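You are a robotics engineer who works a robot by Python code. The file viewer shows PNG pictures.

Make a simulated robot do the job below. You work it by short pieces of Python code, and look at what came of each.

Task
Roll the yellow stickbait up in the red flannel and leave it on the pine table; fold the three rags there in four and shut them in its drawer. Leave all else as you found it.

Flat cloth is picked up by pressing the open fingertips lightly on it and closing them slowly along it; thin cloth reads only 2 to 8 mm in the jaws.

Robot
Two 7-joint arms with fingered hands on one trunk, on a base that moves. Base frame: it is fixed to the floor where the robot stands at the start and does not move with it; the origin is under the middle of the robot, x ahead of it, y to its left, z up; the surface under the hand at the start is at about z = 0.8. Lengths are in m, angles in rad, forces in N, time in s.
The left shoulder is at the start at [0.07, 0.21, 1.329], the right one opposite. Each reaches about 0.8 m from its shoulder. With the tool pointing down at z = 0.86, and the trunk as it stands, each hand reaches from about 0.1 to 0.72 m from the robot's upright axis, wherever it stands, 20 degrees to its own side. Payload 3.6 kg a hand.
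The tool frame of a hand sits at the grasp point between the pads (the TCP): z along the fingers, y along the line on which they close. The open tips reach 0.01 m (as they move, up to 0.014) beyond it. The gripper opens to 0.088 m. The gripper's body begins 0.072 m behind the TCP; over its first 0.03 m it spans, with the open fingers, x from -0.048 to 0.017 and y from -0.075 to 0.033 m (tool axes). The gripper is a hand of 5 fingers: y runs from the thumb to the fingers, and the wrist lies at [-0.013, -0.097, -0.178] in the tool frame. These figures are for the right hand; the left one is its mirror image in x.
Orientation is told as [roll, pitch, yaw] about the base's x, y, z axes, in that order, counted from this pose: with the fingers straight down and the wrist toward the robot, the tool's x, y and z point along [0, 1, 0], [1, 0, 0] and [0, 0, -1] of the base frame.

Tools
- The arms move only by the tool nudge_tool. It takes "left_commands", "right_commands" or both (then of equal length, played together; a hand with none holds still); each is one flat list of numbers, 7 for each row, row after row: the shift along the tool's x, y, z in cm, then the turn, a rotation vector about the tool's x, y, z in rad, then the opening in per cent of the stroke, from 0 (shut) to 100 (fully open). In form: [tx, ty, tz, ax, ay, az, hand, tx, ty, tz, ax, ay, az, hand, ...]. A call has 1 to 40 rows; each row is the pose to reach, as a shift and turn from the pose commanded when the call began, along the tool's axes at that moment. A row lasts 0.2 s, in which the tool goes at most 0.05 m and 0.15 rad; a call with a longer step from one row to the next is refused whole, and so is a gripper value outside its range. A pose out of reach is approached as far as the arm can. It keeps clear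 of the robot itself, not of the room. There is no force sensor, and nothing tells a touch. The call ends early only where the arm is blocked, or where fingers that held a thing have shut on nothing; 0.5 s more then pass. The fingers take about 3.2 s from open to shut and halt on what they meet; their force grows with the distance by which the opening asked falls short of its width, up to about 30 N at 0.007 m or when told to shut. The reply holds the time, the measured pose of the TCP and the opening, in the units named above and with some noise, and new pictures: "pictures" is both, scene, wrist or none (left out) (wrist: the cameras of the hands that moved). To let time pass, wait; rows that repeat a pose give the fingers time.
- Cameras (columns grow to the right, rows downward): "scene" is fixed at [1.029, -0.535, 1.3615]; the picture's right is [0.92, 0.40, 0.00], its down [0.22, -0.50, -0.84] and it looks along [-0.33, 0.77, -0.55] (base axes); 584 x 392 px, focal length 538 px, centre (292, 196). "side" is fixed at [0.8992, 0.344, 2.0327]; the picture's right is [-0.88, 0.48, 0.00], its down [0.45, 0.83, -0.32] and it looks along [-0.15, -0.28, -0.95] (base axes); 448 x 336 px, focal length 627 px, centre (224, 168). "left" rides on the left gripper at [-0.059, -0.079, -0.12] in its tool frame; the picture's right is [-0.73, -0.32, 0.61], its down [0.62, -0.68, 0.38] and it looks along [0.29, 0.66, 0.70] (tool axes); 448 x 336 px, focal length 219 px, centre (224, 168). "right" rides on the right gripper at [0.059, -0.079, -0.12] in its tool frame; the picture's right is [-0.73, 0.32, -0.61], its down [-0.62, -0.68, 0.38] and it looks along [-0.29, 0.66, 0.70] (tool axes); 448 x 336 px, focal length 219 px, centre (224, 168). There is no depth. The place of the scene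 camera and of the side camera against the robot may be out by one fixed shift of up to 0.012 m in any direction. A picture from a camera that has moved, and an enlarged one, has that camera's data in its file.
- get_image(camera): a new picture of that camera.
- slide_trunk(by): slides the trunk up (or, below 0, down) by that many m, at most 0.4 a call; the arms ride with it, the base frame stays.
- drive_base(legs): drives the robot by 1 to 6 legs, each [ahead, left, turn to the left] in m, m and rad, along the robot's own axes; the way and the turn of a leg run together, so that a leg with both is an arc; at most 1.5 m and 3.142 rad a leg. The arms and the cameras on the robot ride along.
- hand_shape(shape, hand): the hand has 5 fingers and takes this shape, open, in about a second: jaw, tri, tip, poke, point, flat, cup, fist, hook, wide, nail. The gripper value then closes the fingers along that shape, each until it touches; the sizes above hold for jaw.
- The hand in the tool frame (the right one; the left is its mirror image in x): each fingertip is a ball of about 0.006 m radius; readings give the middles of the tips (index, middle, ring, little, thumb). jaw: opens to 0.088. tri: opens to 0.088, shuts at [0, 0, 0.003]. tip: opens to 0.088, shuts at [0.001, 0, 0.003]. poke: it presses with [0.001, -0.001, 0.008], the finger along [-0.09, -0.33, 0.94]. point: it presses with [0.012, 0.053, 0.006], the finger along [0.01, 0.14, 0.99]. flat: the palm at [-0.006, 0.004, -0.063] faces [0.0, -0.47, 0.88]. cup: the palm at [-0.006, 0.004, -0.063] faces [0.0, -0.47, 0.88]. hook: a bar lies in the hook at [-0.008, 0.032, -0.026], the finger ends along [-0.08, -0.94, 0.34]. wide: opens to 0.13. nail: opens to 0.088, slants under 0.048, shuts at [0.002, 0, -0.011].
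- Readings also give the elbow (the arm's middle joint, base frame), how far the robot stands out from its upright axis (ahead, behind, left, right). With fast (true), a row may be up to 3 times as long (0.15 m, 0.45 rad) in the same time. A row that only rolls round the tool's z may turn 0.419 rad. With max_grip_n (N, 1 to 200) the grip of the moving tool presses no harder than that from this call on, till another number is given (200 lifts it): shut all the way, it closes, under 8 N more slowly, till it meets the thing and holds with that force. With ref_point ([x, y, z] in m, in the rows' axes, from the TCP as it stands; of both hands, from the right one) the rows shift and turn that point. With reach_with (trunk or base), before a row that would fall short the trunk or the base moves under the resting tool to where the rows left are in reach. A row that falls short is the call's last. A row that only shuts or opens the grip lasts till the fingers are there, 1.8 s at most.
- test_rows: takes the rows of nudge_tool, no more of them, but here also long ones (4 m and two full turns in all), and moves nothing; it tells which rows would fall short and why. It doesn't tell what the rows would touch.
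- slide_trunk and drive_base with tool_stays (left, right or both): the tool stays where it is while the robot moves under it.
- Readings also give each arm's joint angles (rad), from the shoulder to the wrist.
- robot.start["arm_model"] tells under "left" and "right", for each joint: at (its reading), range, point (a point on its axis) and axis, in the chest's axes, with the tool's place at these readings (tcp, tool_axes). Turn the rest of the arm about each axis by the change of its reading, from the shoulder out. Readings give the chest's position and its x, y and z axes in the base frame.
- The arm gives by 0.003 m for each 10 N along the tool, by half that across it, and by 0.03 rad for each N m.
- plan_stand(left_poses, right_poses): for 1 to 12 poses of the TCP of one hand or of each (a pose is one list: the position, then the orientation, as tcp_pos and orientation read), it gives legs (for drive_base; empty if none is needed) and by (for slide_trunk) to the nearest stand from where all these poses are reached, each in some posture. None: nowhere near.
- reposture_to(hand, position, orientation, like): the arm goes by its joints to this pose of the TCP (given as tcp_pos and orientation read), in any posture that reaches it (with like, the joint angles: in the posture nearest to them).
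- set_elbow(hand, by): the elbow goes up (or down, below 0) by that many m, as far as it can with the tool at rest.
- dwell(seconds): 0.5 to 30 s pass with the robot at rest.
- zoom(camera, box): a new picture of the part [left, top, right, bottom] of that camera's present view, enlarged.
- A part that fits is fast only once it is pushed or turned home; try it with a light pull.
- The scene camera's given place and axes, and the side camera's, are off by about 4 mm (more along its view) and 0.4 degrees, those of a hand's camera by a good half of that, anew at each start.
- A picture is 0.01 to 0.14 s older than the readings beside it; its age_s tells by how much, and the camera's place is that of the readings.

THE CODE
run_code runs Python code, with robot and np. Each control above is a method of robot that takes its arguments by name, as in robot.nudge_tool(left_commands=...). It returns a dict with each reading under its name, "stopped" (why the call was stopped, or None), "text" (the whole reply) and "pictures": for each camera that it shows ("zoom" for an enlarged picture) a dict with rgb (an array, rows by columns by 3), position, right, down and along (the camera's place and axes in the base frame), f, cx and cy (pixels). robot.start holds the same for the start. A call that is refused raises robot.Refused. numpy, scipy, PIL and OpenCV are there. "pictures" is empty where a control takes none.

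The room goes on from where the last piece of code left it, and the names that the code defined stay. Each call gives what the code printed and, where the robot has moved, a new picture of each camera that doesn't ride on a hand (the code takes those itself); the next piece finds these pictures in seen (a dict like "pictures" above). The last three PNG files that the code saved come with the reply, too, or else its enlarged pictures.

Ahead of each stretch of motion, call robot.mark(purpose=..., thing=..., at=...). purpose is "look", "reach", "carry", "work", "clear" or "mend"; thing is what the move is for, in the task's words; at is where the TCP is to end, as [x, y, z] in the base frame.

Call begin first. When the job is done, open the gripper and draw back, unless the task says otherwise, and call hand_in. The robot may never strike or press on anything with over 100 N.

Request:
begin()

```text
The code runs in /workdir/runs/start0.
time: 0.0
left_tcp_pos: [0.4682, 0.211, 1.025]
left_orientation: [0.0, 0.002, 0.0]
left_grip_width: 0.0878
left_shape: jaw
left_fingertips: [[-0.0047, 0.0486, 0.0018], [0.0088, 0.0495, 0.0036], [0.0227, 0.0505, 0.0006], [0.0359, 0.0488, -0.0164], [-0.0004, -0.0496, 0.0008]]
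left_joint angles: [1.065, 1.093, -1.447, 2.197, 0.571, -1.197, 1.276]
left_elbow: [0.218, 0.469, 1.252]
right_tcp_pos: [0.5122, -0.1339, 0.9604]
right_orientation: [0.002, 0.002, 0.0]
right_grip_width: 0.0878
right_shape: jaw
right_fingertips: [[0.0052, 0.0492, 0.0018], [-0.0094, 0.0506, 0.0032], [-0.0232, 0.051, 0.0004], [-0.036, 0.0475, -0.0164], [0.0, -0.05, 0.001]]
right_joint angles: [0.993, 0.752, -1.48, 1.894, 0.438, -1.201, 1.333]
right_elbow: [0.276, -0.399, 1.198]
trunk travel left (down, up): [-0.865, 0.075]
robot x, y, heading: [-0.0002, 0.0008, 0.002]
stands out: [0.58, 0.27, 0.54, 0.46]
chest position: [0.0034, 0.0005, 1.3293]
chest axes: [[1.0, 0.0, -0.0026], [0.0, 1.0, -0.0004], [0.0026, 0.0004, 1.0]]
at 0 s; pictures: scene, side
```

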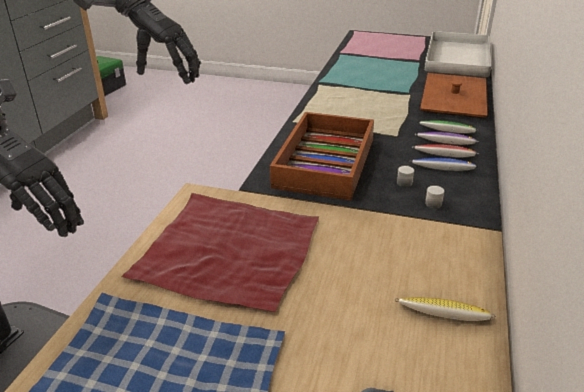

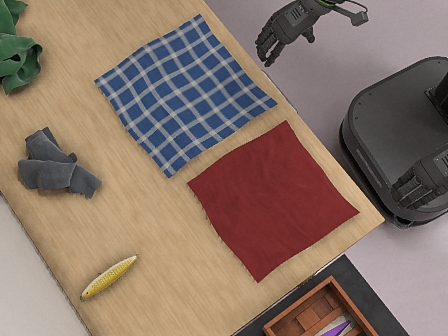

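```python
import numpy as np, cv2, json
from PIL import Image
print(robot.start.keys())
for k,v in robot.start.items():
    if k not in ('pictures',):
        print(k, v)
P={}
for c in ['scene','side','left','right']:
    r=robot.get_image(camera=c)
    for k,p in r['pictures'].items():
        P[k]=p
        print(k,{a:b for a,b in p.items() if a!='rgb'})
def save(p,name,scale=2):
    im=Image.fromarray(p['rgb'].astype(np.uint8))
    im=im.resize((im.width*scale,im.height*scale),Image.LANCZOS)
    im.save(name)
save(P['left'],'l.png');save(P['right'],'r.png');save(P['side'],'s.png')
```

```text
dict_keys(['stopped', 'text', 'time', 'left_tcp_pos', 'left_orientation', 'left_grip_width', 'left_shape', 'left_fingertips', 'left_joint angles', 'left_elbow', 'right_tcp_pos', 'right_orientation', 'right_grip_width', 'right_shape', 'right_fingertips', 'right_joint angles', 'right_elbow', 'trunk travel left (down, up)', 'robot x, y, heading', 'stands out', 'chest position', 'chest axes', 'pictures', 'arm_model'])
stopped None
text time: 0.0
left_tcp_pos: [0.4682, 0.211, 1.025]
left_orientation: [0.0, 0.002, 0.0]
left_grip_width: 0.0878
left_shape: jaw
left_fingertips: [[-0.0047, 0.0486, 0.0018], [0.0088, 0.0495, 0.0036], [0.0227, 0.0505, 0.0006], [0.0359, 0.0488, -0.0164], [-0.0004, -0.0496, 0.0008]]
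left_joint angles: [1.065, 1.093, -1.447, 2.197, 0.571, -1.197, 1.276]
left_elbow: [0.218, 0.469, 1.252]
right_tcp_pos: [0.5122, -0.1339, 0.9604]
right_orientation: [0.002, 0.002, 0.0]
right_grip_width: 0.0878
right_shape: jaw
right_fingertips: [[0.0052, 0.0492, 0.0018], [-0.0094, 0.0506, 0.0032], [-0.0232, 0.051, 0.0004], [-0.036, 0.0475, -0.0164], [0.0, -0.05, 0.001]]
right_joint angles: [0.993, 0.752, -1.48, 1.894, 0.438, -1.201, 1.333]
right_elbow: [0.276, -0.399, 1.198]
trunk travel left (down, up): [-0.865, 0.075]
robot x, y, heading: [-0.0002, 0.0008, 0.002]
stands out: [0.58, 0.27, 0.54, 0.46]
chest position: [0.0034, 0.0005, 1.3293]
chest axes: [[1.0, 0.0, -0.0026], [0.0, 1.0, -0.0004], [0.0026, 0.0004, 1.0]]
time 0.0
left_tcp_pos [0.4682, 0.211, 1.025]
left_orientation [0.0, 0.002, 0.0]
left_grip_width 0.0878
left_shape jaw
left_fingertips [[-0.0047, 0.0486, 0.0018], [0.0088, 0.0495, 0.0036], [0.0227, 0.0505, 0.0006], [0.0359, 0.0488, -0.0164], [-0.0004, -0.0496, 0.0008]]
left_joint angles [1.065, 1.093, -1.447, 2.197, 0.571, -1.197, 1.276]
left_elbow [0.218, 0.469, 1.252]
right_tcp_pos [0.5122, -0.1339, 0.9604]
right_orientation [0.002, 0.002, 0.0]
right_grip_width 0.0878
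right_shape jaw
right_fingertips [[0.0052, 0.0492, 0.0018], [-0.0094, 0.0506, 0.0032], [-0.0232, 0.051, 0.0004], [-0.036, 0.0475, -0.0164], [0.0, -0.05, 0.001]]
right_joint angles [0.993, 0.752, -1.48, 1.894, 0.438, -1.201, 1.333]
right_elbow [0.276, -0.399, 1.198]
trunk travel left (down, up) [-0.865, 0.075]
robot x, y, heading [-0.0002, 0.0008, 0.002]
stands out [0.58, 0.27, 0.54, 0.46]
chest position [0.0034, 0.0005, 1.3293]
chest axes [[1.0, 0.0, -0.0026], [0.0, 1.0, -0.0004], [0.0026, 0.0004, 1.0]]
arm_model {'left': {'at': [1.06483, 1.09327, -1.44653, 2.19807, 0.57072, -1.19747, 1.27549], 'range': [[-1.15192, 2.96706], [-0.40143, 2.56563], [-2.56563, 2.56563], [0.03491, 2.51327], [-2.86234, 2.86234], [-1.41372, 1.41372], [-3.00197, 3.00197]], 'point': [[0.0666, 0.1419, 0.0004], [0.0666, 0.2098, 0.0004], [0.1036, 0.2916, -0.02], [0.2143, 0.469, -0.0768], [0.2787, 0.3992, -0.0992], [0.3653, 0.2228, -0.1242], [0.3985, 0.2229, -0.168]], 'axis': [[0.0, -1.0, -0.0004], [0.4825, -0.0003, 0.8759], [-0.4026, -0.8882, 0.2214], [-0.3823, -0.0566, -0.9223], [-0.4371, 0.8905, 0.1265], [-0.7615, -0.2915, -0.5789], [-0.605, -0.0005, 0.7962]], 'slides': [False, False, False, False, False, False, False], 'tcp': [0.4629, 0.2103, -0.3017], 'tool_axes': [[-0.0007, 1.0, 0.0001], [1.0, 0.0007, 0.004], [0.004, 0.0001, -1.0]]}, 'right': {'at': [0.99222, 0.75259, -1.48056, 1.89333, 0.43808, -1.20079, 1.33291], 'range': [[-1.15192, 2.96706], [-0.40143, 2.56563], [-2.56563, 2.56563], [0.03491, 2.51327], [-2.86234, 2.86234], [-1.41372, 1.41372], [-3.00197, 3.00197]], 'point': [[0.0666, -0.1428, 0.0003], [0.0666, -0.2108, 0.0002], [0.1229, -0.2736, -0.0364], [0.2724, -0.3992, -0.1304], [0.3318, -0.3269, -0.1584], [0.4098, -0.1475, -0.1888], [0.443, -0.1474, -0.2326]], 'axis': [[0.0, -1.0, -0.0004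], [-0.5447, 0.0003, -0.8387], [0.6122, -0.6833, -0.3978], [0.4908, -0.0661, 0.8688], [0.394, 0.9062, -0.1535], [0.7741, -0.237, 0.5871], [0.6045, 0.0013, -0.7966]], 'slides': [False, False, False, False, False, False, False], 'tcp': [0.5073, -0.1346, -0.3663], 'tool_axes': [[0.0004, 1.0, 0.0019], [1.0, -0.0004, 0.0034], [0.0034, 0.0019, -1.0]]}}
scene {'position': array([ 1.029 , -0.535 ,  1.3615]), 'right': array([0.9173, 0.3981, 0.    ]), 'down': array([ 0.217 , -0.5001, -0.8383]), 'along': array([-0.3337,  0.769 , -0.5452]), 'f': 538.5, 'cx': 292.0, 'cy': 196.0, 'age_s': 0.016}
side {'position': array([0.8992, 0.344 , 2.0327]), 'right': array([-0.8782,  0.4782,  0.    ]), 'down': array([ 0.4524,  0.8309, -0.3238]), 'along': array([-0.1549, -0.2844, -0.9461]), 'f': 627.0, 'cx': 224.0, 'cy': 168.0, 'age_s': 0.046}
left {'position': array([0.3879, 0.1517, 1.145 ]), 'right': array([-0.3236, -0.7267, -0.6061]), 'down': array([-0.6811,  0.6234, -0.3839]), 'along': array([ 0.6568,  0.2886, -0.6967]), 'f': 219.0, 'cx': 224.0, 'cy': 168.0, 'age_s': 0.023}
right {'position': array([ 0.4347, -0.0744,  1.0805]), 'right': array([ 0.3223, -0.7267,  0.6066]), 'down': array([-0.6826, -0.6224, -0.3829]), 'along': array([ 0.6558, -0.2907, -0.6967]), 'f': 219.0, 'cx': 224.0, 'cy': 168.0, 'age_s': 0.02}
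at 0 s; pictures: l.png, r.png, s.png
```

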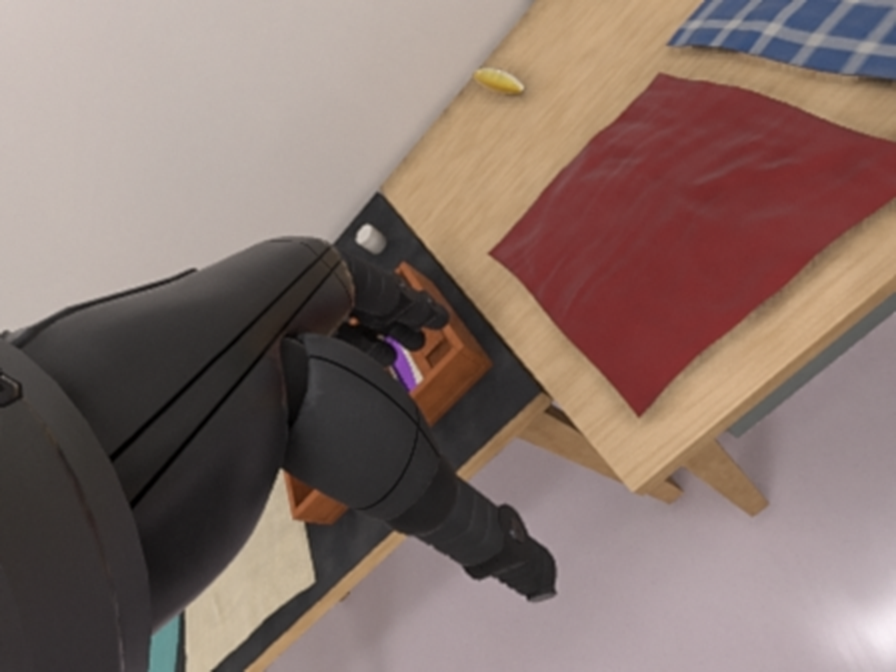

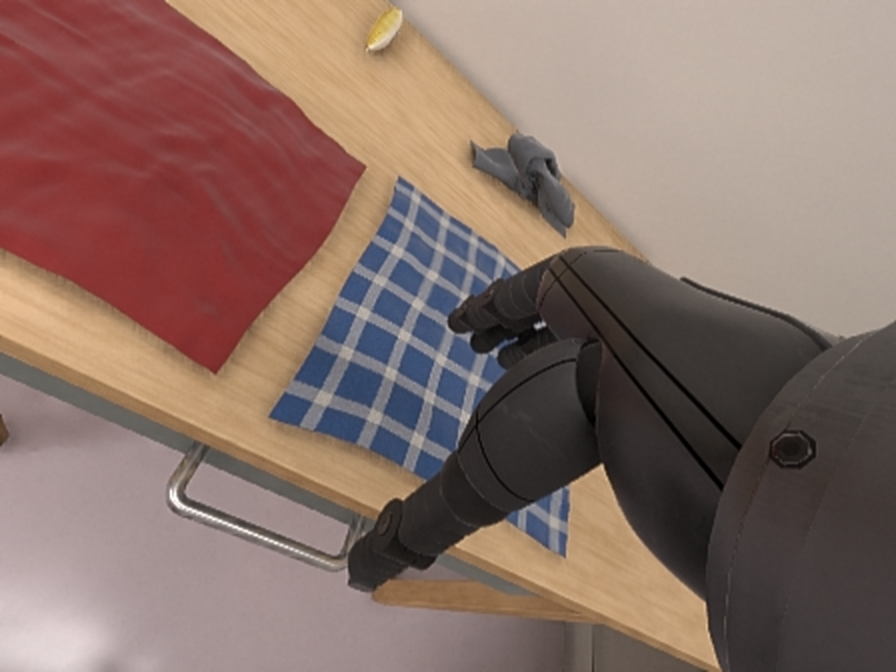

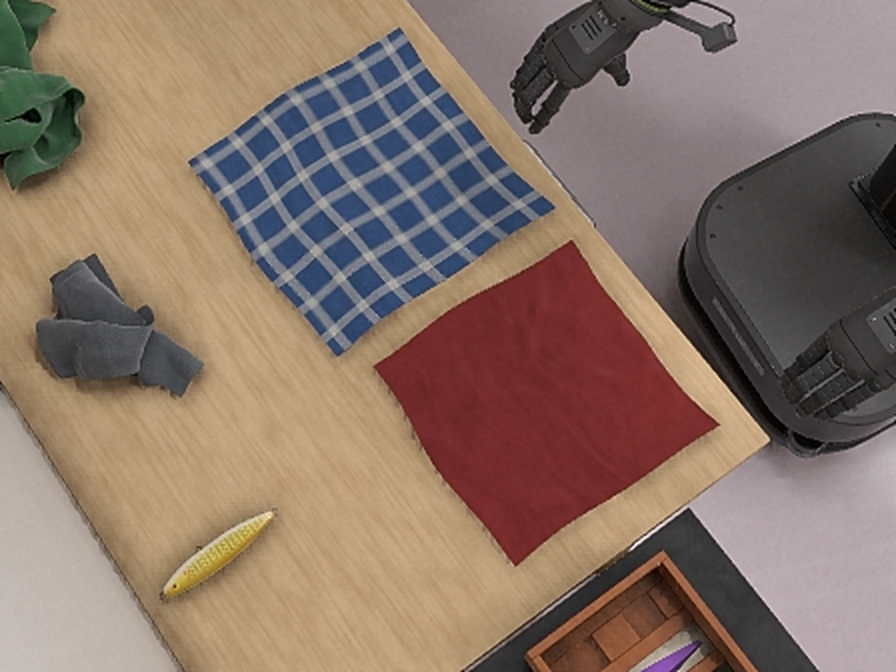

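```python
def ray(p,u,v):
    d=np.array(p['along'])+(u-p['cx'])/p['f']*np.array(p['right'])+(v-p['cy'])/p['f']*np.array(p['down'])
    return np.array(p['position']),d/np.linalg.norm(d)
def onz(p,u,v,z):
    o,d=ray(p,u,v); return o+d*(z-o[2])/d[2]
def proj(p,X):
    X=np.asarray(X,float)-np.array(p['position'])
    z=X@np.array(p['along'])
    return np.stack([p['cx']+p['f']*(X@np.array(p['right']))/z, p['cy']+p['f']*(X@np.array(p['down']))/z],-1)
def tri(obs):
    A=np.zeros((3,3));b=np.zeros(3)
    for p,u,v in obs:
        o,d=ray(p,u,v);M=np.eye(3)-np.outer(d,d);A+=M;b+=M@o
    X=np.linalg.solve(A,b)
    return X,[np.round(proj(p,X)-[u,v],1) for p,u,v in obs]
np.set_printoptions(precision=4,suppress=True,linewidth=150)
S,D,L,R=P['scene'],P['side'],P['left'],P['right']
print('red far-left',tri([(S,319,217),(D,258.5,283),(L,244.5,127)]))
print('red near-left',tri([(S,192,194),(D,359.5,212.5),(L,319.5,208.5)]))
print('red near-right',tri([(S,123,276),(D,286,120.5),(R,108,186.5)]))
print('red far-right',tri([(S,277,311),(D,187,183.5),(R,182.5,83),(L,330,36.5)]))
print('blue near-left',tri([(S,101,294),(D,277.5,104.5),(R,135,208.5)]))
print('blue far-left',tri([(S,285,331),(D,169,178),(R,200,88),(L,334,22.5)]))
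print('table corner',tri([(S,185,184),(D,385,219.5),(L,317,245)]))
def ortho(p,x0,x1,y0,y1,z,res=0.001,grid=0.05):
    # up = +x, left = +y
    xs=np.arange(x1,x0,-res); ys=np.arange(y1,y0,-res)
    X,Y=np.meshgrid(xs,ys,indexing='ij')
    W=np.stack([X,Y,np.full_like(X,z)],-1)
    uv=proj(p,W).astype(np.float32)
    dep=(W-np.array(p['position']))@np.array(p['along'])
    uv[dep<0.01]=-100
    im=cv2.remap(p['rgb'].astype(np.uint8),uv[...,0]-0.5,uv[...,1]-0.5,cv2.INTER_CUBIC)
    if grid:
        ov=im.copy()
        for x in np.arange(np.ceil(x0/grid)*grid,x1,grid):
            r=int(round((x1-x)/res)); cv2.line(ov,(0,r),(im.shape[1],r),(255,255,255),1)
        for y in np.arange(np.ceil(y0/grid)*grid,y1,grid):
            c=int(round((y1-y)/res)); cv2.line(ov,(c,0),(c,im.shape[0]),(255,255,255),1)
        im=cv2.addWeighted(im,0.75,ov,0.25,0)
        for x in np.arange(np.ceil(x0/grid)*grid,x1,grid):
            r=int(round((x1-x)/res)); cv2.putText(im,'%.2f'%x,(2,r-2),0,0.4,(0,255,255),1,cv2.LINE_AA)
        for y in np.arange(np.ceil(y0/grid)*grid,y1,grid):
            c=int(round((y1-y)/res)); cv2.putText(im,'%.2f'%y,(c+2,12),0,0.4,(255,255,0),1,cv2.LINE_AA)
    return im
Image.fromarray(ortho(D,0.3,1.2,-0.8,0.4,0.8)).save('o_side.png')
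Image.fromarray(ortho(R,0.3,1.2,-0.8,0.4,0.8)).save('o_r.png')
save(S,'sc.png')
```

```text
red far-left (array([0.7574, 0.2086, 0.806 ]), [array([-0.8, -1.5]), array([-3.8, -1.8]), array([-0.8,  2.9])])
red near-left (array([0.5096, 0.1839, 0.8067]), [array([ 0.4, -1.7]), array([-4. , -1.1]), array([0.4, 4.7])])
red near-right (array([ 0.539 , -0.0602,  0.808 ]), [array([ 0.1, -2. ]), array([-4. , -0.7]), array([-6.4,  2.4])])
red far-right (array([ 0.7859, -0.0365,  0.8091]), [array([-2.3, -1.8]), array([-3.3, -1.4]), array([-0.8, -0.5]), array([-1. ,  2.7])])
blue near-left (array([ 0.5348, -0.1021,  0.8064]), [array([ 1.9, -2.8]), array([-3.7, -1.1]), array([-5.2,  4.1])])
blue far-left (array([ 0.8121, -0.0653,  0.8083]), [array([-1.7, -1.9]), array([-3. , -1.7]), array([-1.3, -0.2]), array([-0.9,  2.1])])
table corner (array([0.4704, 0.2193, 0.7988]), [array([ 0.6, -1.4]), array([-4.4, -1.1]), array([0.2, 5.7])])
at 0 s; pictures: o_side.png, o_r.png, sc.png
```

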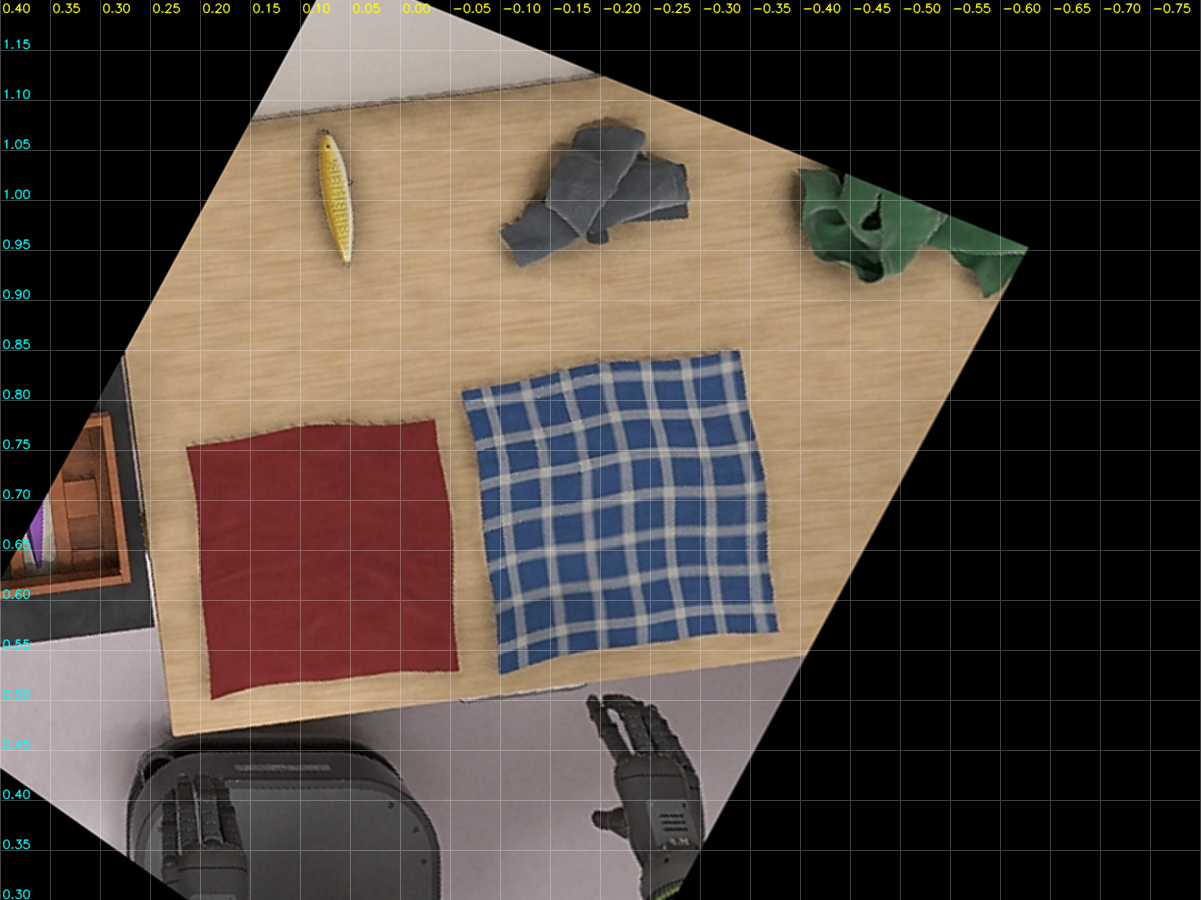

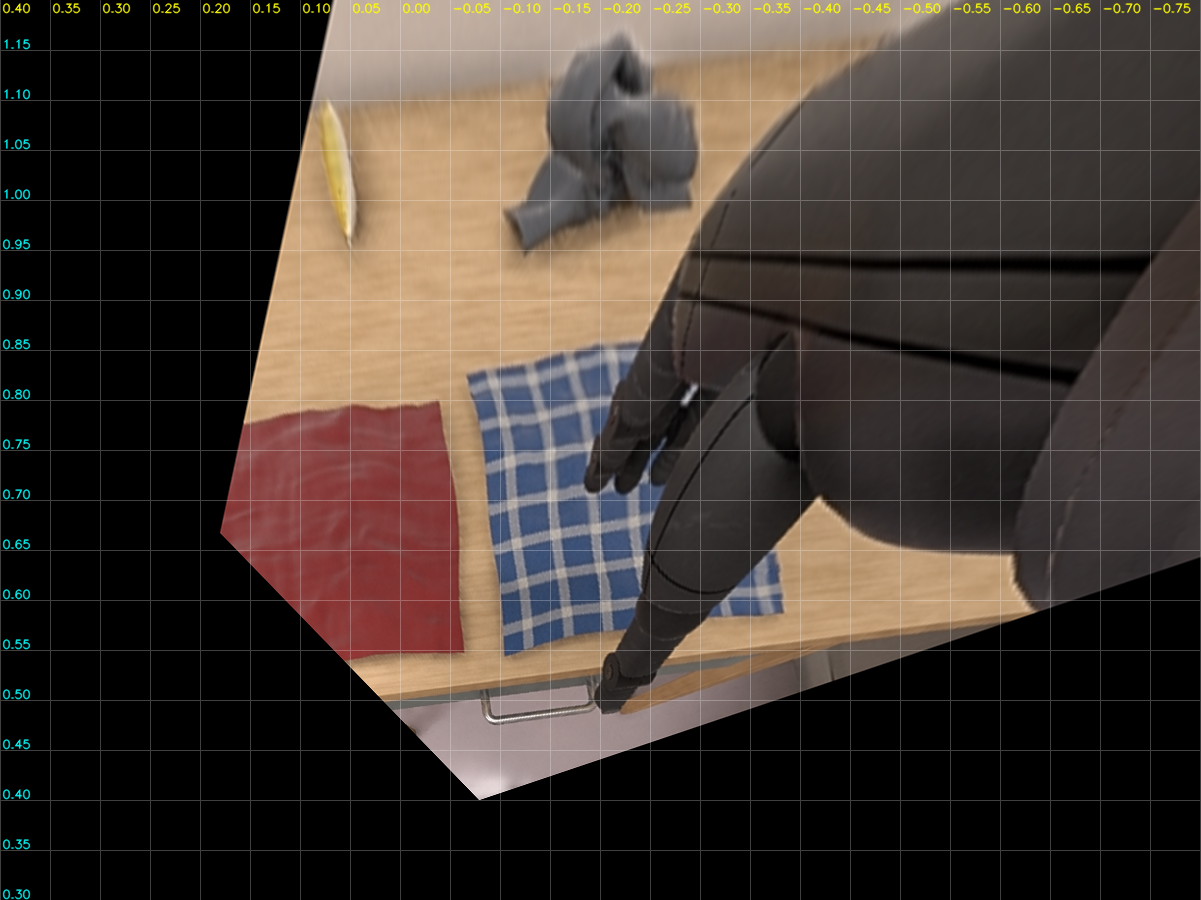

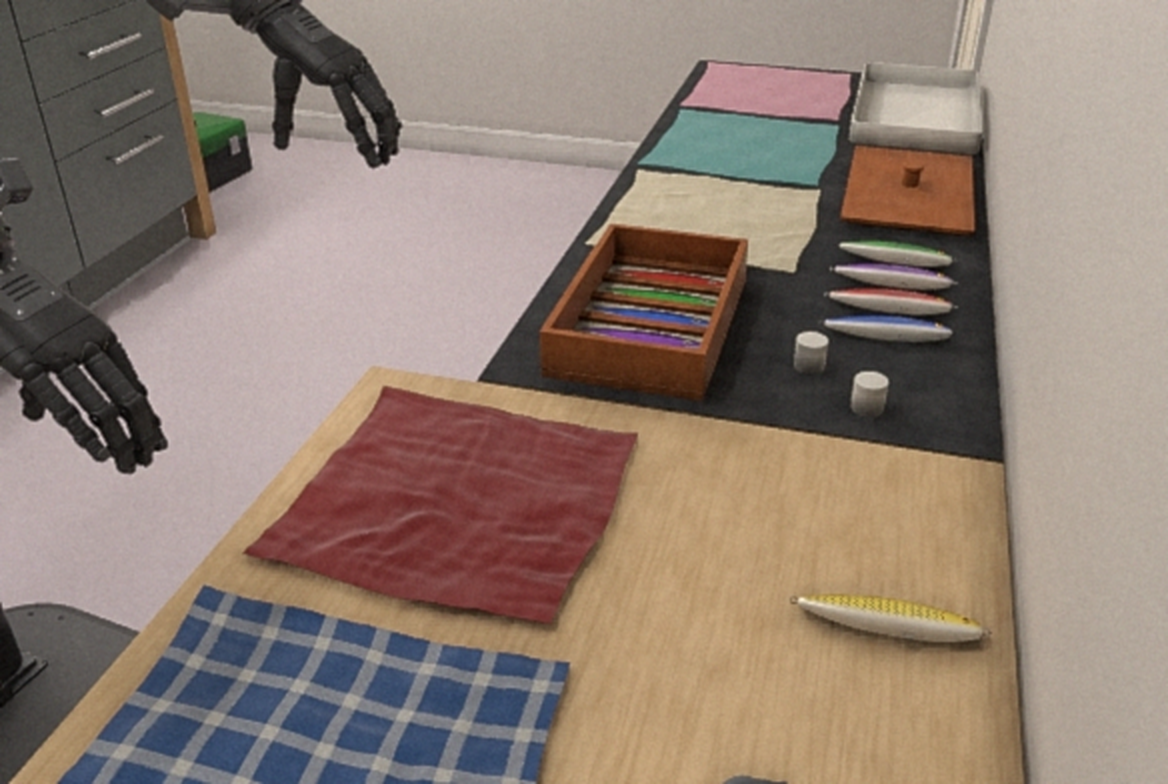

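```python
Z={}
def zoom(cam,box,name=None):
    r=robot.zoom(camera=cam,box=[int(b) for b in box])
    p=r['pictures']['zoom']
    if name: Image.fromarray(p['rgb'].astype(np.uint8)).save(name)
    return p
Z['bait_s']=zoom('scene',[385,270,505,350],'z1.png')
Z['bait_d']=zoom('side',[65,240,155,310],'z2.png')
Z['rags']=zoom('side',[0,0,140,210],'z3.png')
for k,p in Z.items(): print(k,p['rgb'].shape,p['f'],p['cx'],p['cy'])
```

```text
bait_s (392, 584, 3) 2620.7 -452.6 -358.8
bait_d (336, 448, 3) 3009.5 771.2 -345.6
rags (336, 448, 3) 1003.2 358.4 268.8
at 0 s; pictures: z1.png, z2.png, z3.png
```

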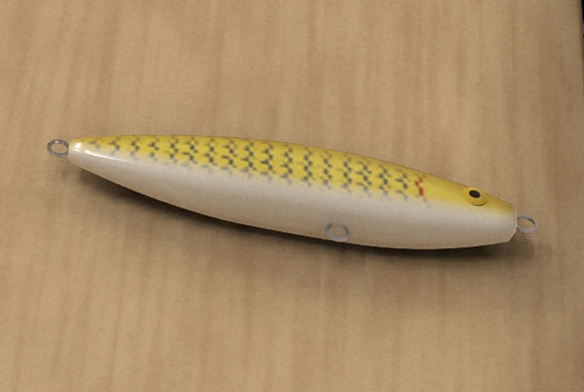

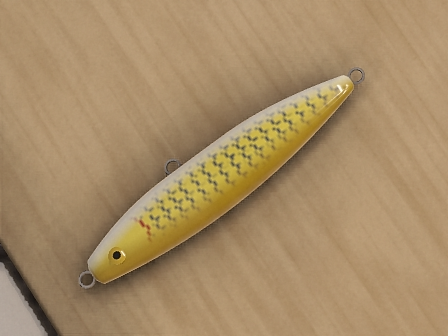

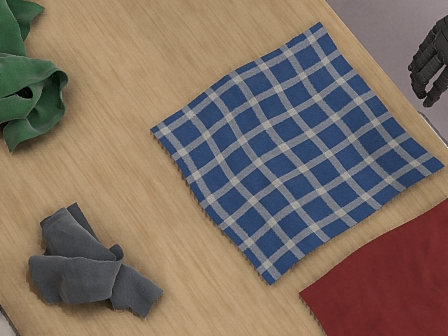

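```python
def hires(cam,k=3):
    # mosaic of k x k zooms -> one picture dict
    base=robot.get_image(camera=cam)['pictures'][cam]
    H,W=base['rgb'].shape[:2]
    out=np.zeros((H*k,W*k,3),np.uint8)
    p=dict(base); p['f']=base['f']*k; p['cx']=base['cx']*k; p['cy']=base['cy']*k
    for i in range(k):
        for j in range(k):
            box=[max(0,W*j//k-2),max(0,H*i//k-2),min(W,W*(j+1)//k+2),min(H,H*(i+1)//k+2)]
            z=robot.zoom(camera=cam,box=box)['pictures']['zoom']
            us,vs=np.meshgrid(np.arange(W*j,W*(j+1))+0.5,np.arange(H*i,H*(i+1))+0.5)
            mu=((us-p['cx'])/p['f']*z['f']+z['cx']-0.5).astype(np.float32)
            mv=((vs-p['cy'])/p['f']*z['f']+z['cy']-0.5).astype(np.float32)
            out[H*i:H*(i+1),W*j:W*(j+1)]=cv2.remap(z['rgb'].astype(np.uint8),mu,mv,cv2.INTER_LINEAR,borderMode=cv2.BORDER_REPLICATE)
    p['rgb']=out
    return p
import time
t=time.time()
H0={c:hires(c,3) for c in ['scene','side','left','right']}
print(time.time()-t)
Image.fromarray(H0['side']['rgb']).save('a.png')
Image.fromarray(H0['left']['rgb']).save('b.png')
Image.fromarray(H0['right']['rgb']).save('c.png')
```

```text
9.528881072998047
at 0 s; pictures: a.png, b.png, c.png
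```

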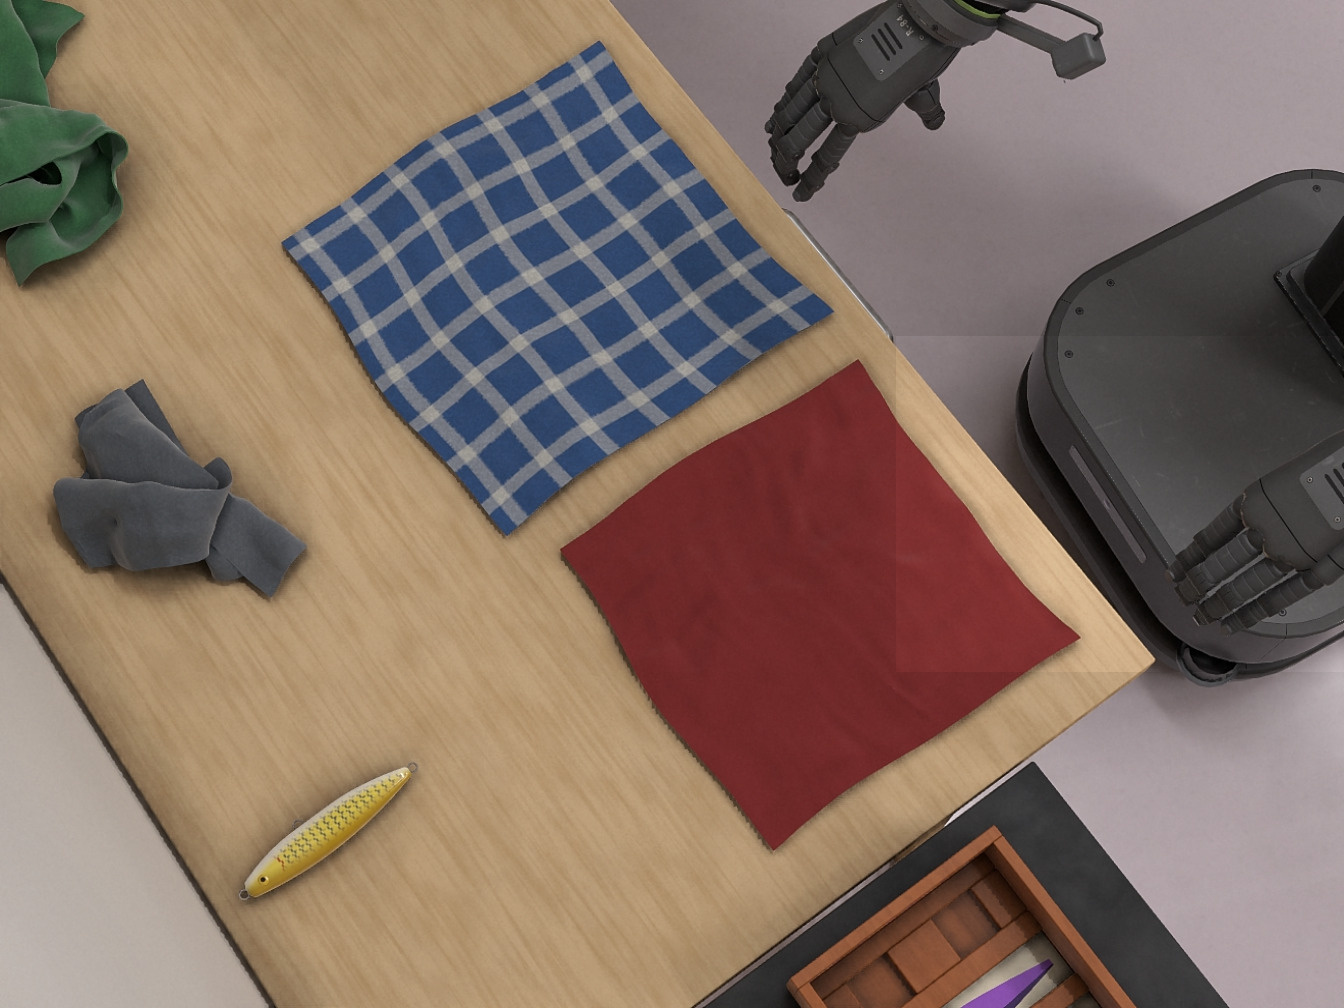

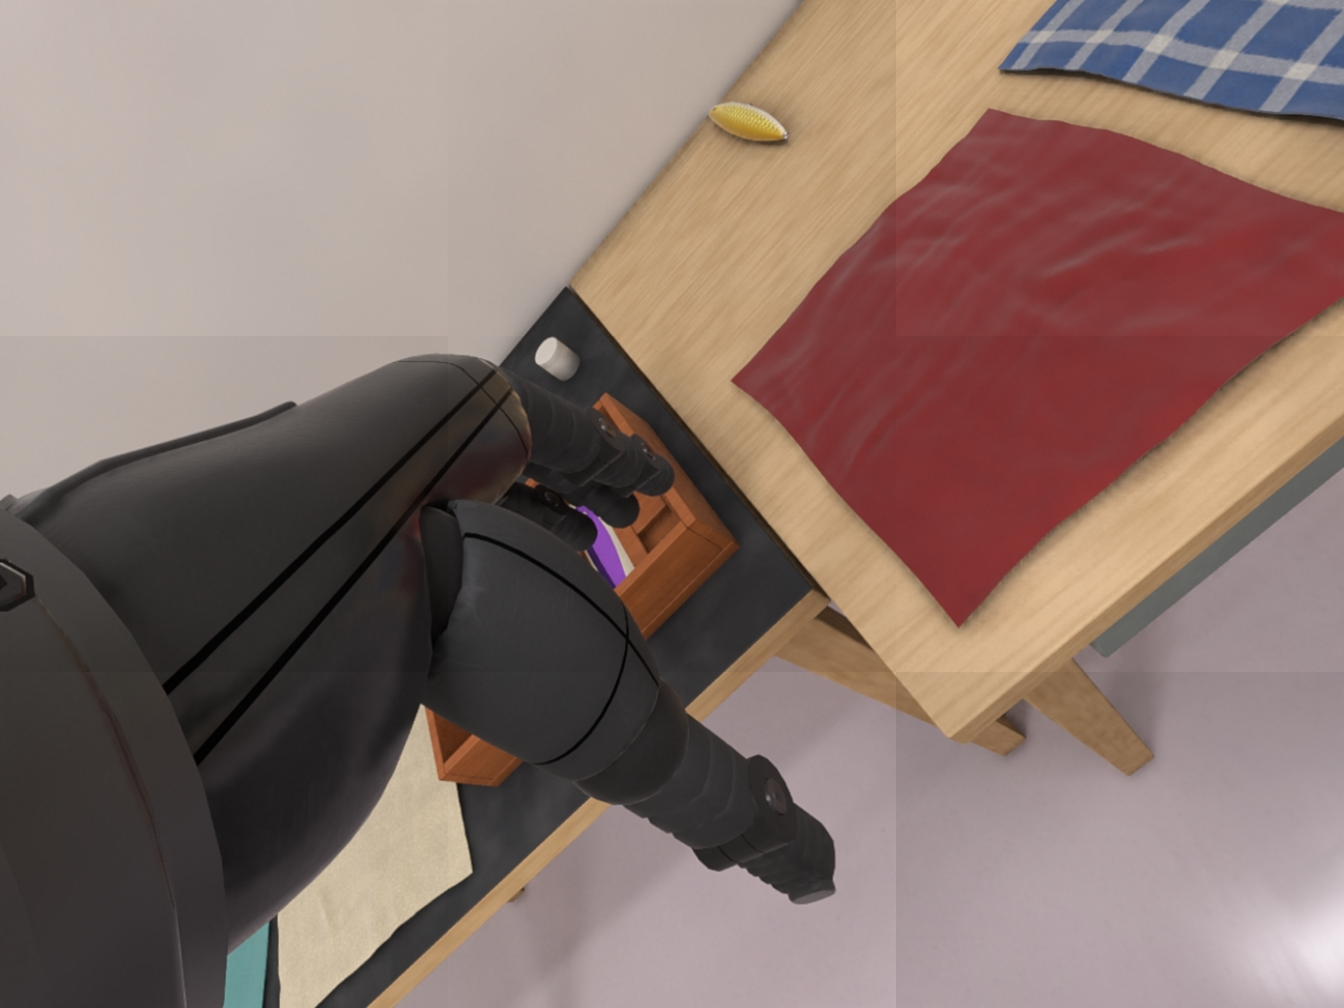

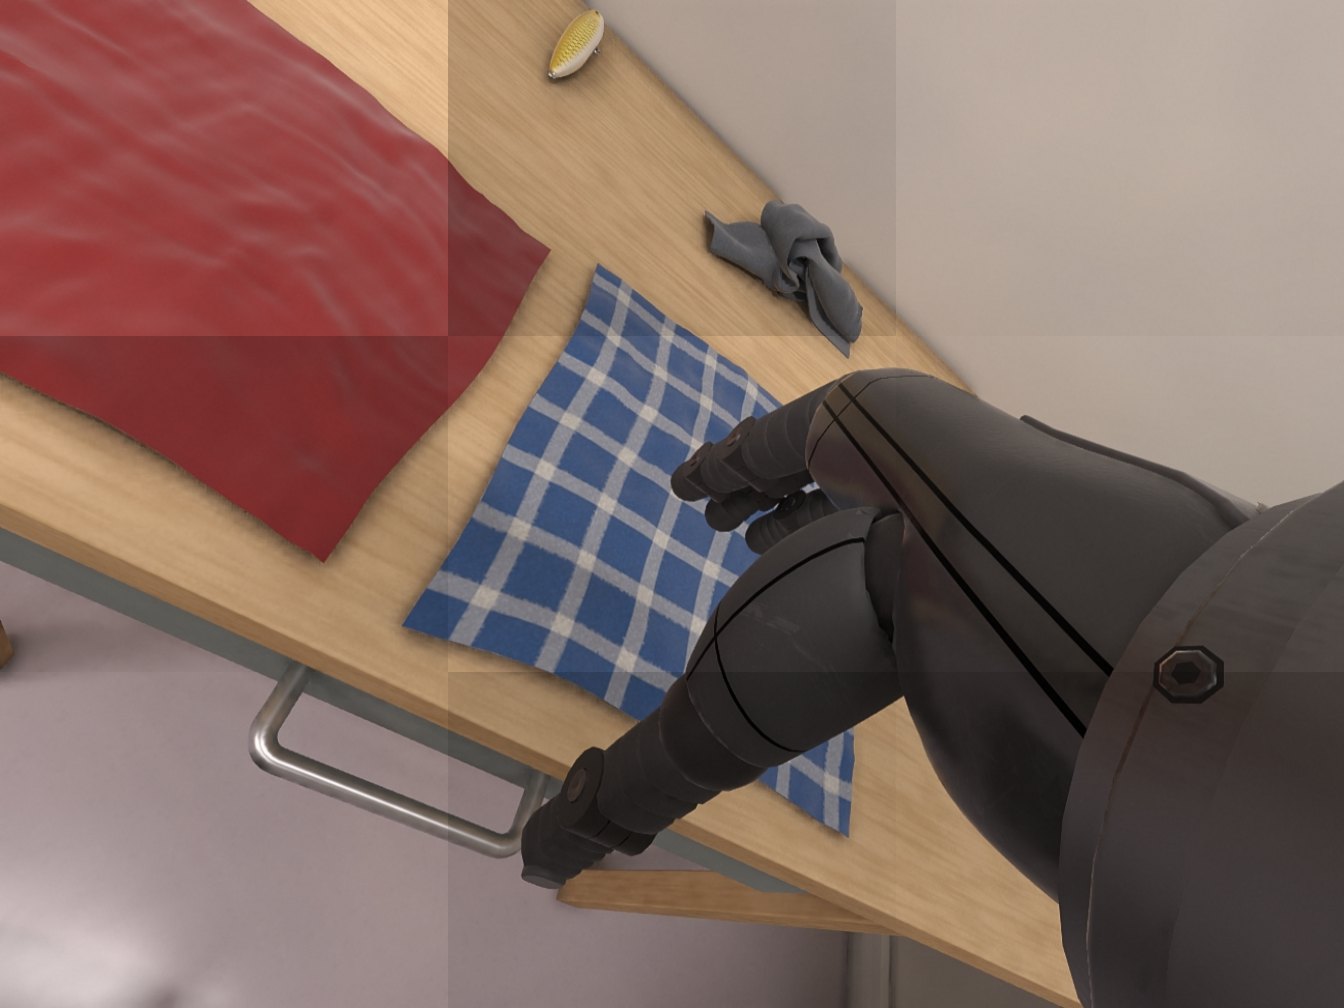

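```python
Image.fromarray(H0['scene']['rgb']).save('a.png')
print(robot.get_image(camera='scene')['text'])
```

```text
taken
at 0 s; pictures: a.png
```

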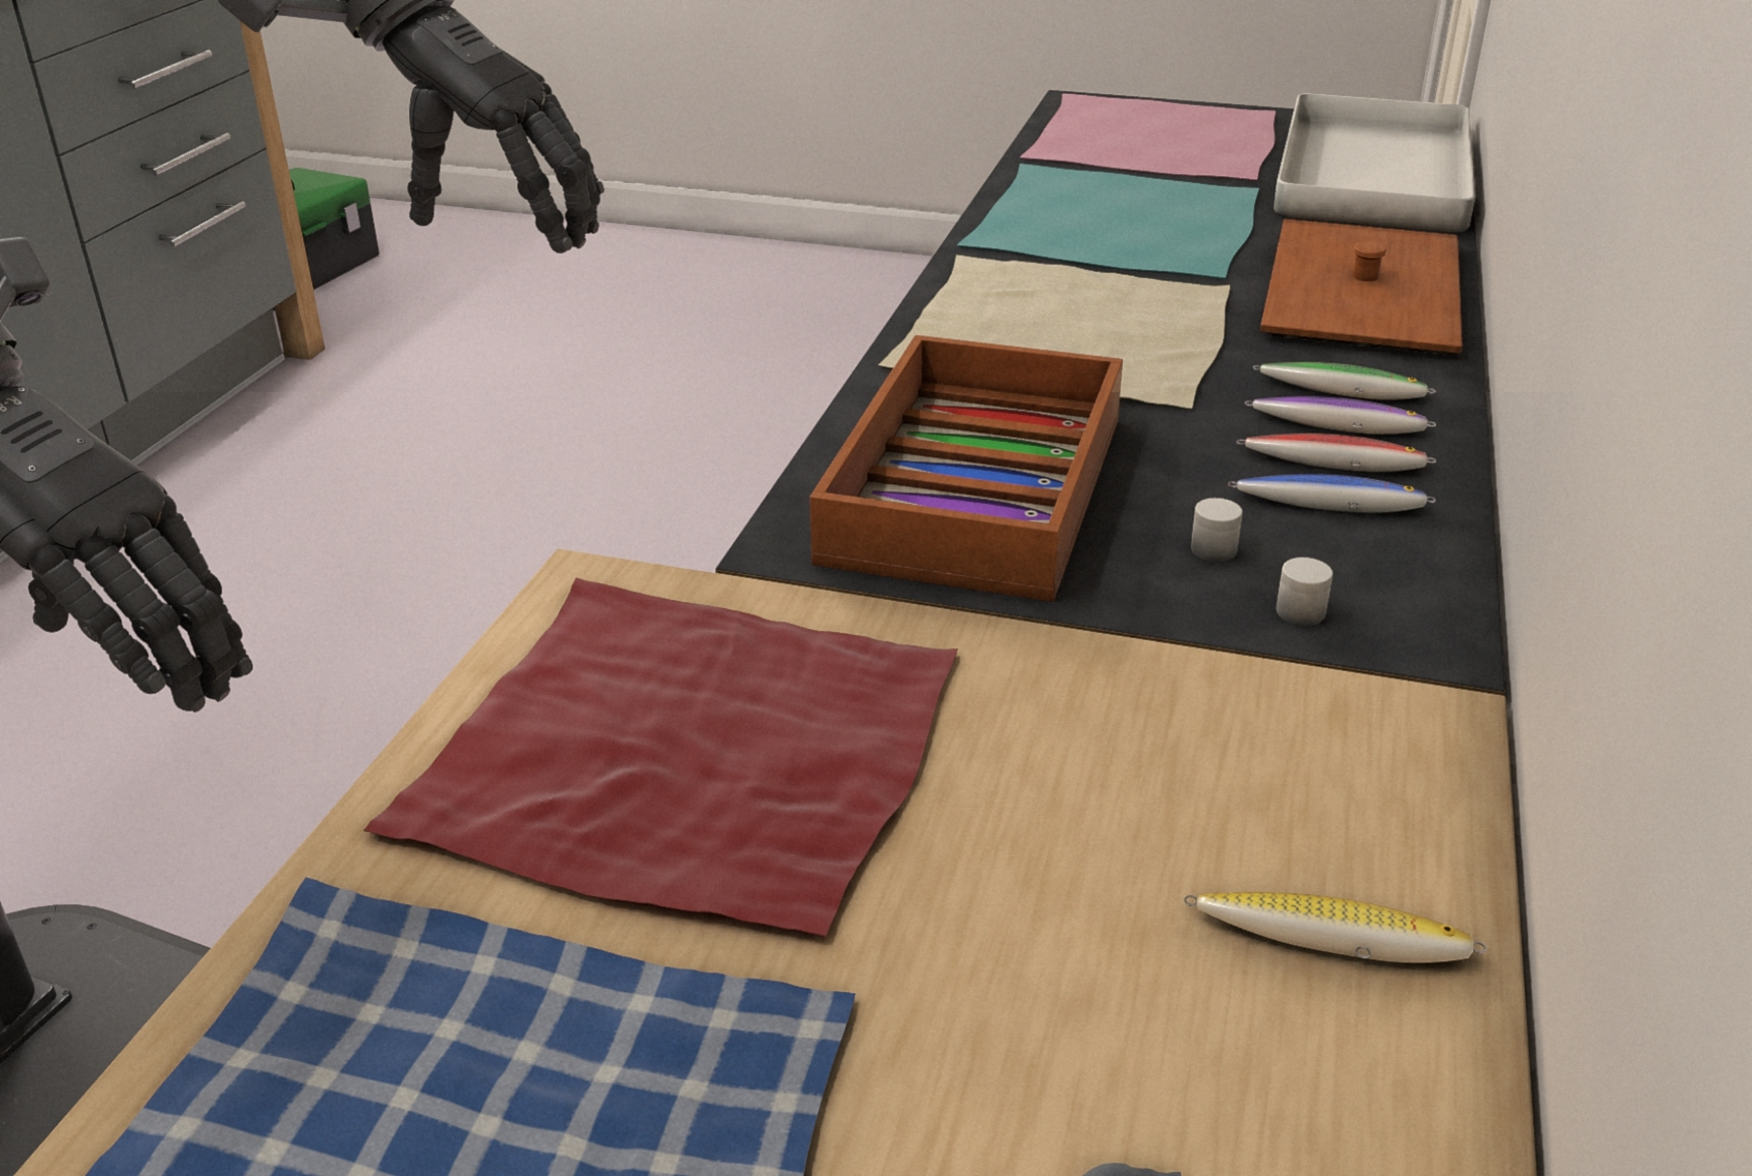

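```python
from scipy.optimize import least_squares
from scipy.spatial.transform import Rotation as Rot
R0=np.array([[0,1,0],[1,0,0],[0,0,-1.]]).T
def Rtool(o): return Rot.from_euler('xyz',o).as_matrix()@R0
st=robot.start
def tipsW(r,h):
    return np.array(r[h+'_tcp_pos'])+np.array(r[h+'_fingertips'])@Rtool(r[h+'_orientation']).T
tl,tr=tipsW(st,'left'),tipsW(st,'right')
print(proj(H0['scene'],tl),proj(H0['scene'],tr),proj(H0['side'],tr),proj(H0['side'],tl),proj(H0['left'],tl),proj(H0['right'],tr))
F={'redFL':dict(scene=(957,650),side=(773,850),left=(732,380)),
'redNL':dict(scene=(576,579),side=(1080,637),left=(959,627)),
'redNR':dict(scene=(365,829),side=(859,360),right=(324,561)),
'redFR':dict(scene=(828,935),side=(561,550),left=(989,108),right=(551,249)),
'blueNL':dict(scene=(306,878),side=(833,312),right=(402,625)),
'blueFL':dict(scene=(854,994),side=(507,535),left=(999,69),right=(597,263)),
'blueNR':dict(side=(600,41),right=(848,836)),
'tabNL':dict(scene=(557,549),side=(1155,659),left=(948,737)),
'tail':dict(scene=(1191,901),side=(413,767),left=(786,138),right=(551,76)),
'head':dict(scene=(1480,947),side=(243,895)),
'eye':dict(scene=(1447,930),side=(263,880)),
'belly':dict(scene=(1363,952),side=(298,823)),
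'blk':dict(scene=(716,570),side=(1033,762),left=(815,588)),
'bx1':dict(scene=(328,929),side=(781,310),right=(484,597)),
'bx2':dict(scene=(803,1027),side=(501,497),right=(618,287)),
}
KN=[(tl[4],'scene',(422,212)),(tr[4],'scene',(50,615)),(tr[4],'side',(933,118)),(tr[0],'scene',(150,680)),(tr[0],'side',(803,191)),(tl[3],'scene',(560,240))]
cams=['scene','side','left','right']
def adj(p,d):
    q=dict(p); Rm=Rot.from_rotvec(d[3:]).as_matrix()
    q['position']=np.array(p['position'])+d[:3]
    for k in ['right','down','along']: q[k]=Rm@np.array(p[k])
    return q
names=list(F)
X0=np.array([tri([(H0[c],*uv) for c,uv in F[n].items()])[0] for n in names])
def res(x):
    sh=x[:3]; dd=x[3:27].reshape(4,6).copy(); X=x[27:].reshape(-1,3)
    r=[sh/0.007]
    for i,c in enumerate(cams):
        s=1 if i<2 else 0.55
        r+= [dd[i,:3]/(0.003*s),dd[i,3:]/(0.005*s)]
    dd[:2,:3]+=sh
    C={c:adj(H0[c],dd[i]) for i,c in enumerate(cams)}
    for n,Xi in zip(names,X):
        for c,uv in F[n].items(): r.append((proj(C[c],Xi)-uv)/1.2)
    for Xi,c,uv in KN: r.append((proj(C[c],Xi)-uv)/3)
    return np.concatenate(r)
sol=least_squares(res,np.r_[np.zeros(27),X0.ravel()])
x=sol.x; print('cost',sol.cost,x[:3]); dd=x[3:27].reshape(4,6).copy(); dd[:2,:3]+=x[:3]; print(dd)
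for n,Xi in zip(names,x[27:].reshape(-1,3)): print(n,Xi)
print(np.round(sol.fun[27:],1))
```

```text
[[570.9883 242.035 ]
 [585.2808 237.4176]
 [598.9967 224.8489]
 [605.7765 189.1943]
 [433.6698 213.6619]] [[248.8024 665.8468]
 [227.8945 688.0999]
 [203.4961 701.2873]
 [164.2439 683.4403]
 [ 64.0378 618.2235]] [[782.4096 194.7912]
 [769.15   178.9699]
 [758.2301 160.3547]
 [754.2151 129.2618]
 [911.5602 122.4131]] [[1154.0061  574.5091]
 [1165.1906  596.5009]
 [1178.8512  616.9892]
 [1202.8087  627.791 ]
 [1303.9299  500.9204]] [[645.3901 479.3378]
 [615.2156 509.2942]
 [574.437  532.391 ]
 [500.6855 543.8928]
 [782.6442 840.7347]] [[694.489  482.6326]
 [728.9909 513.3364]
 [768.7483 537.9993]
 [840.517  554.08  ]
 [555.0286 858.7363]]
cost 462.8399195568937 [0.0269 0.0067 0.0066]
[[ 0.0332  0.0085  0.0028  0.0002  0.0123  0.0113]
 [ 0.0255  0.006   0.0116  0.0005  0.0029  0.0064]
 [ 0.005   0.0085  0.0022  0.0078 -0.0061  0.0082]
 [ 0.0026  0.0063  0.0057  0.005  -0.0064  0.0007]]
redFL [0.7756 0.219  0.8069]
redNL [0.5221 0.1927 0.8093]
redNR [ 0.5525 -0.0554  0.8077]
redFR [ 0.8061 -0.0294  0.8083]
blueNL [ 0.549  -0.0959  0.8069]
blueFL [ 0.8329 -0.0565  0.8063]
blueNR [ 0.5931 -0.3771  0.8038]
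tabNL [0.4832 0.2287 0.8026]
tail [0.9601 0.0597 0.8108]
head [1.0921 0.0833 0.8117]
eye [1.0762 0.0819 0.8176]
belly [1.0423 0.0578 0.8121]
blk [0.593  0.249  0.8005]
bx1 [ 0.5814 -0.1181  0.8049]
bx2 [ 0.8224 -0.082   0.8083]
[  0.5  -0.2  -0.1  -0.5   0.1   0.4  -0.1   0.2   0.4   0.1  -0.1  -0.3  -1.7   0.6  -0.7   0.4  -0.5  -1.2  -2.8   0.9  -2.1   0.5  -1.4   0.5
  -0.5  -1.5  -0.9   0.5   1.    0.9   0.4  -0.7  -1.9   0.9  -0.6   0.8  -1.1  -0.1  -0.   -1.2  -0.1   1.2   0.7   0.5   0.3   0.1   0.2  -0.3
   0.    0.   -0.7   0.8  -0.7   0.4   1.3  -0.7  -1.1  -1.8   0.3   0.    0.4  -0.2   0.1   0.    0.1  -0.1  -0.5  -0.1  -0.6   0.4  -0.1   0.8
  -0.1  -0.9  -1.2   0.4  -0.3   0.1  -1.   -1.   -1.   -0.5   3.   -2.3   1.8   0.4   2.3   5.3  -5.1   5.   -7.5   4.2   2.2  -2.   18.4  -2.1
   3.1  -2.9   5.1 -12.8]
at 0 s; pictures: none, as the robot has not moved
```

```python
KN=[(tl[4],'scene',(422,212)),(tr[4],'scene',(50,615)),(tr[4],'side',(933,118)),(tr[3],'scene',(150,680)),(tr[2],'scene',(190,698)),(tr[0],'side',(803,190)),(tl[0],'scene',(560,240)),(tl[0],'side',(1178,570))]
F['redNL']=dict(scene=(576,579),side=(1080,637),left=(959,627))
sol=least_squares(res,np.r_[np.zeros(27),X0.ravel()])
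x=sol.x; print('cost',sol.cost,x[:3]); dd=x[3:27].reshape(4,6).copy(); dd[:2,:3]+=x[:3]; print(dd)
for n,Xi in zip(names,x[27:].reshape(-1,3)): print(n,Xi)
print(np.round(sol.fun[27:],1))
DD={c:dd[i] for i,c in enumerate(cams)}
```

```text
cost 62.665381302369795 [ 0.0088  0.0006 -0.0023]
[[ 0.01    0.0017 -0.001  -0.002   0.0039  0.0013]
 [ 0.0091 -0.0004 -0.004  -0.0049 -0.0024  0.0016]
 [ 0.0009  0.0018 -0.0014  0.0024  0.0005  0.0031]
 [-0.0037  0.0002  0.0022  0.002  -0.0013 -0.0037]]
redFL [0.7665 0.208  0.8032]
redNL [0.5158 0.1834 0.8048]
redNR [ 0.5443 -0.063   0.8045]
redFR [ 0.7949 -0.0385  0.8056]
blueNL [ 0.5405 -0.1033  0.8039]
blueFL [ 0.8212 -0.0655  0.8037]
blueNR [ 0.5828 -0.3817  0.8029]
tabNL [0.4773 0.2194 0.7976]
tail [0.948  0.0493 0.8075]
head [1.0794 0.0719 0.8094]
eye [1.0636 0.0707 0.8152]
belly [1.0297 0.0469 0.8096]
blk [0.5862 0.2388 0.7963]
bx1 [ 0.5725 -0.1255  0.8022]
bx2 [ 0.8105 -0.0908  0.8056]
[ 0.4 -0.2 -0.1 -0.4  0.1  0.4  0.  -0.1  0.2  0.4  0.3 -0.2 -0.9  0.3 -0.9 -0.1 -0.6 -0.6 -1.9  0.6 -1.7 -0.1 -0.8  0.8 -0.3 -1.3 -0.2  0.2  0.7
  0.2  0.3 -0.2 -0.9  0.7  0.   0.2 -0.5  0.2  0.3 -1.  -0.   0.5  0.3  0.2  0.2 -0.2  0.3  0.4  0.4 -0.2 -0.6  1.3 -0.1  0.4  1.1 -0.9 -0.8 -2.3
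  0.2  0.   0.3 -0.2  0.1  0.   0.1 -0.1 -0.4 -0.  -0.4  0.3 -0.2  0.4 -0.2 -0.5 -0.8  0.3  0.6 -0.2 -1.3 -1.7 -1.1  0.1  3.9 -2.4  2.5 -0.3  2.5
  5.9  0.2 -0.1  0.2  0.1  0.2  0.6 -0.6 -0.2 -0.7 -0.3  0.4  0.7 -0.3 -0.2  0.4  0.6]
at 0 s; pictures: none, as the robot has not moved
```

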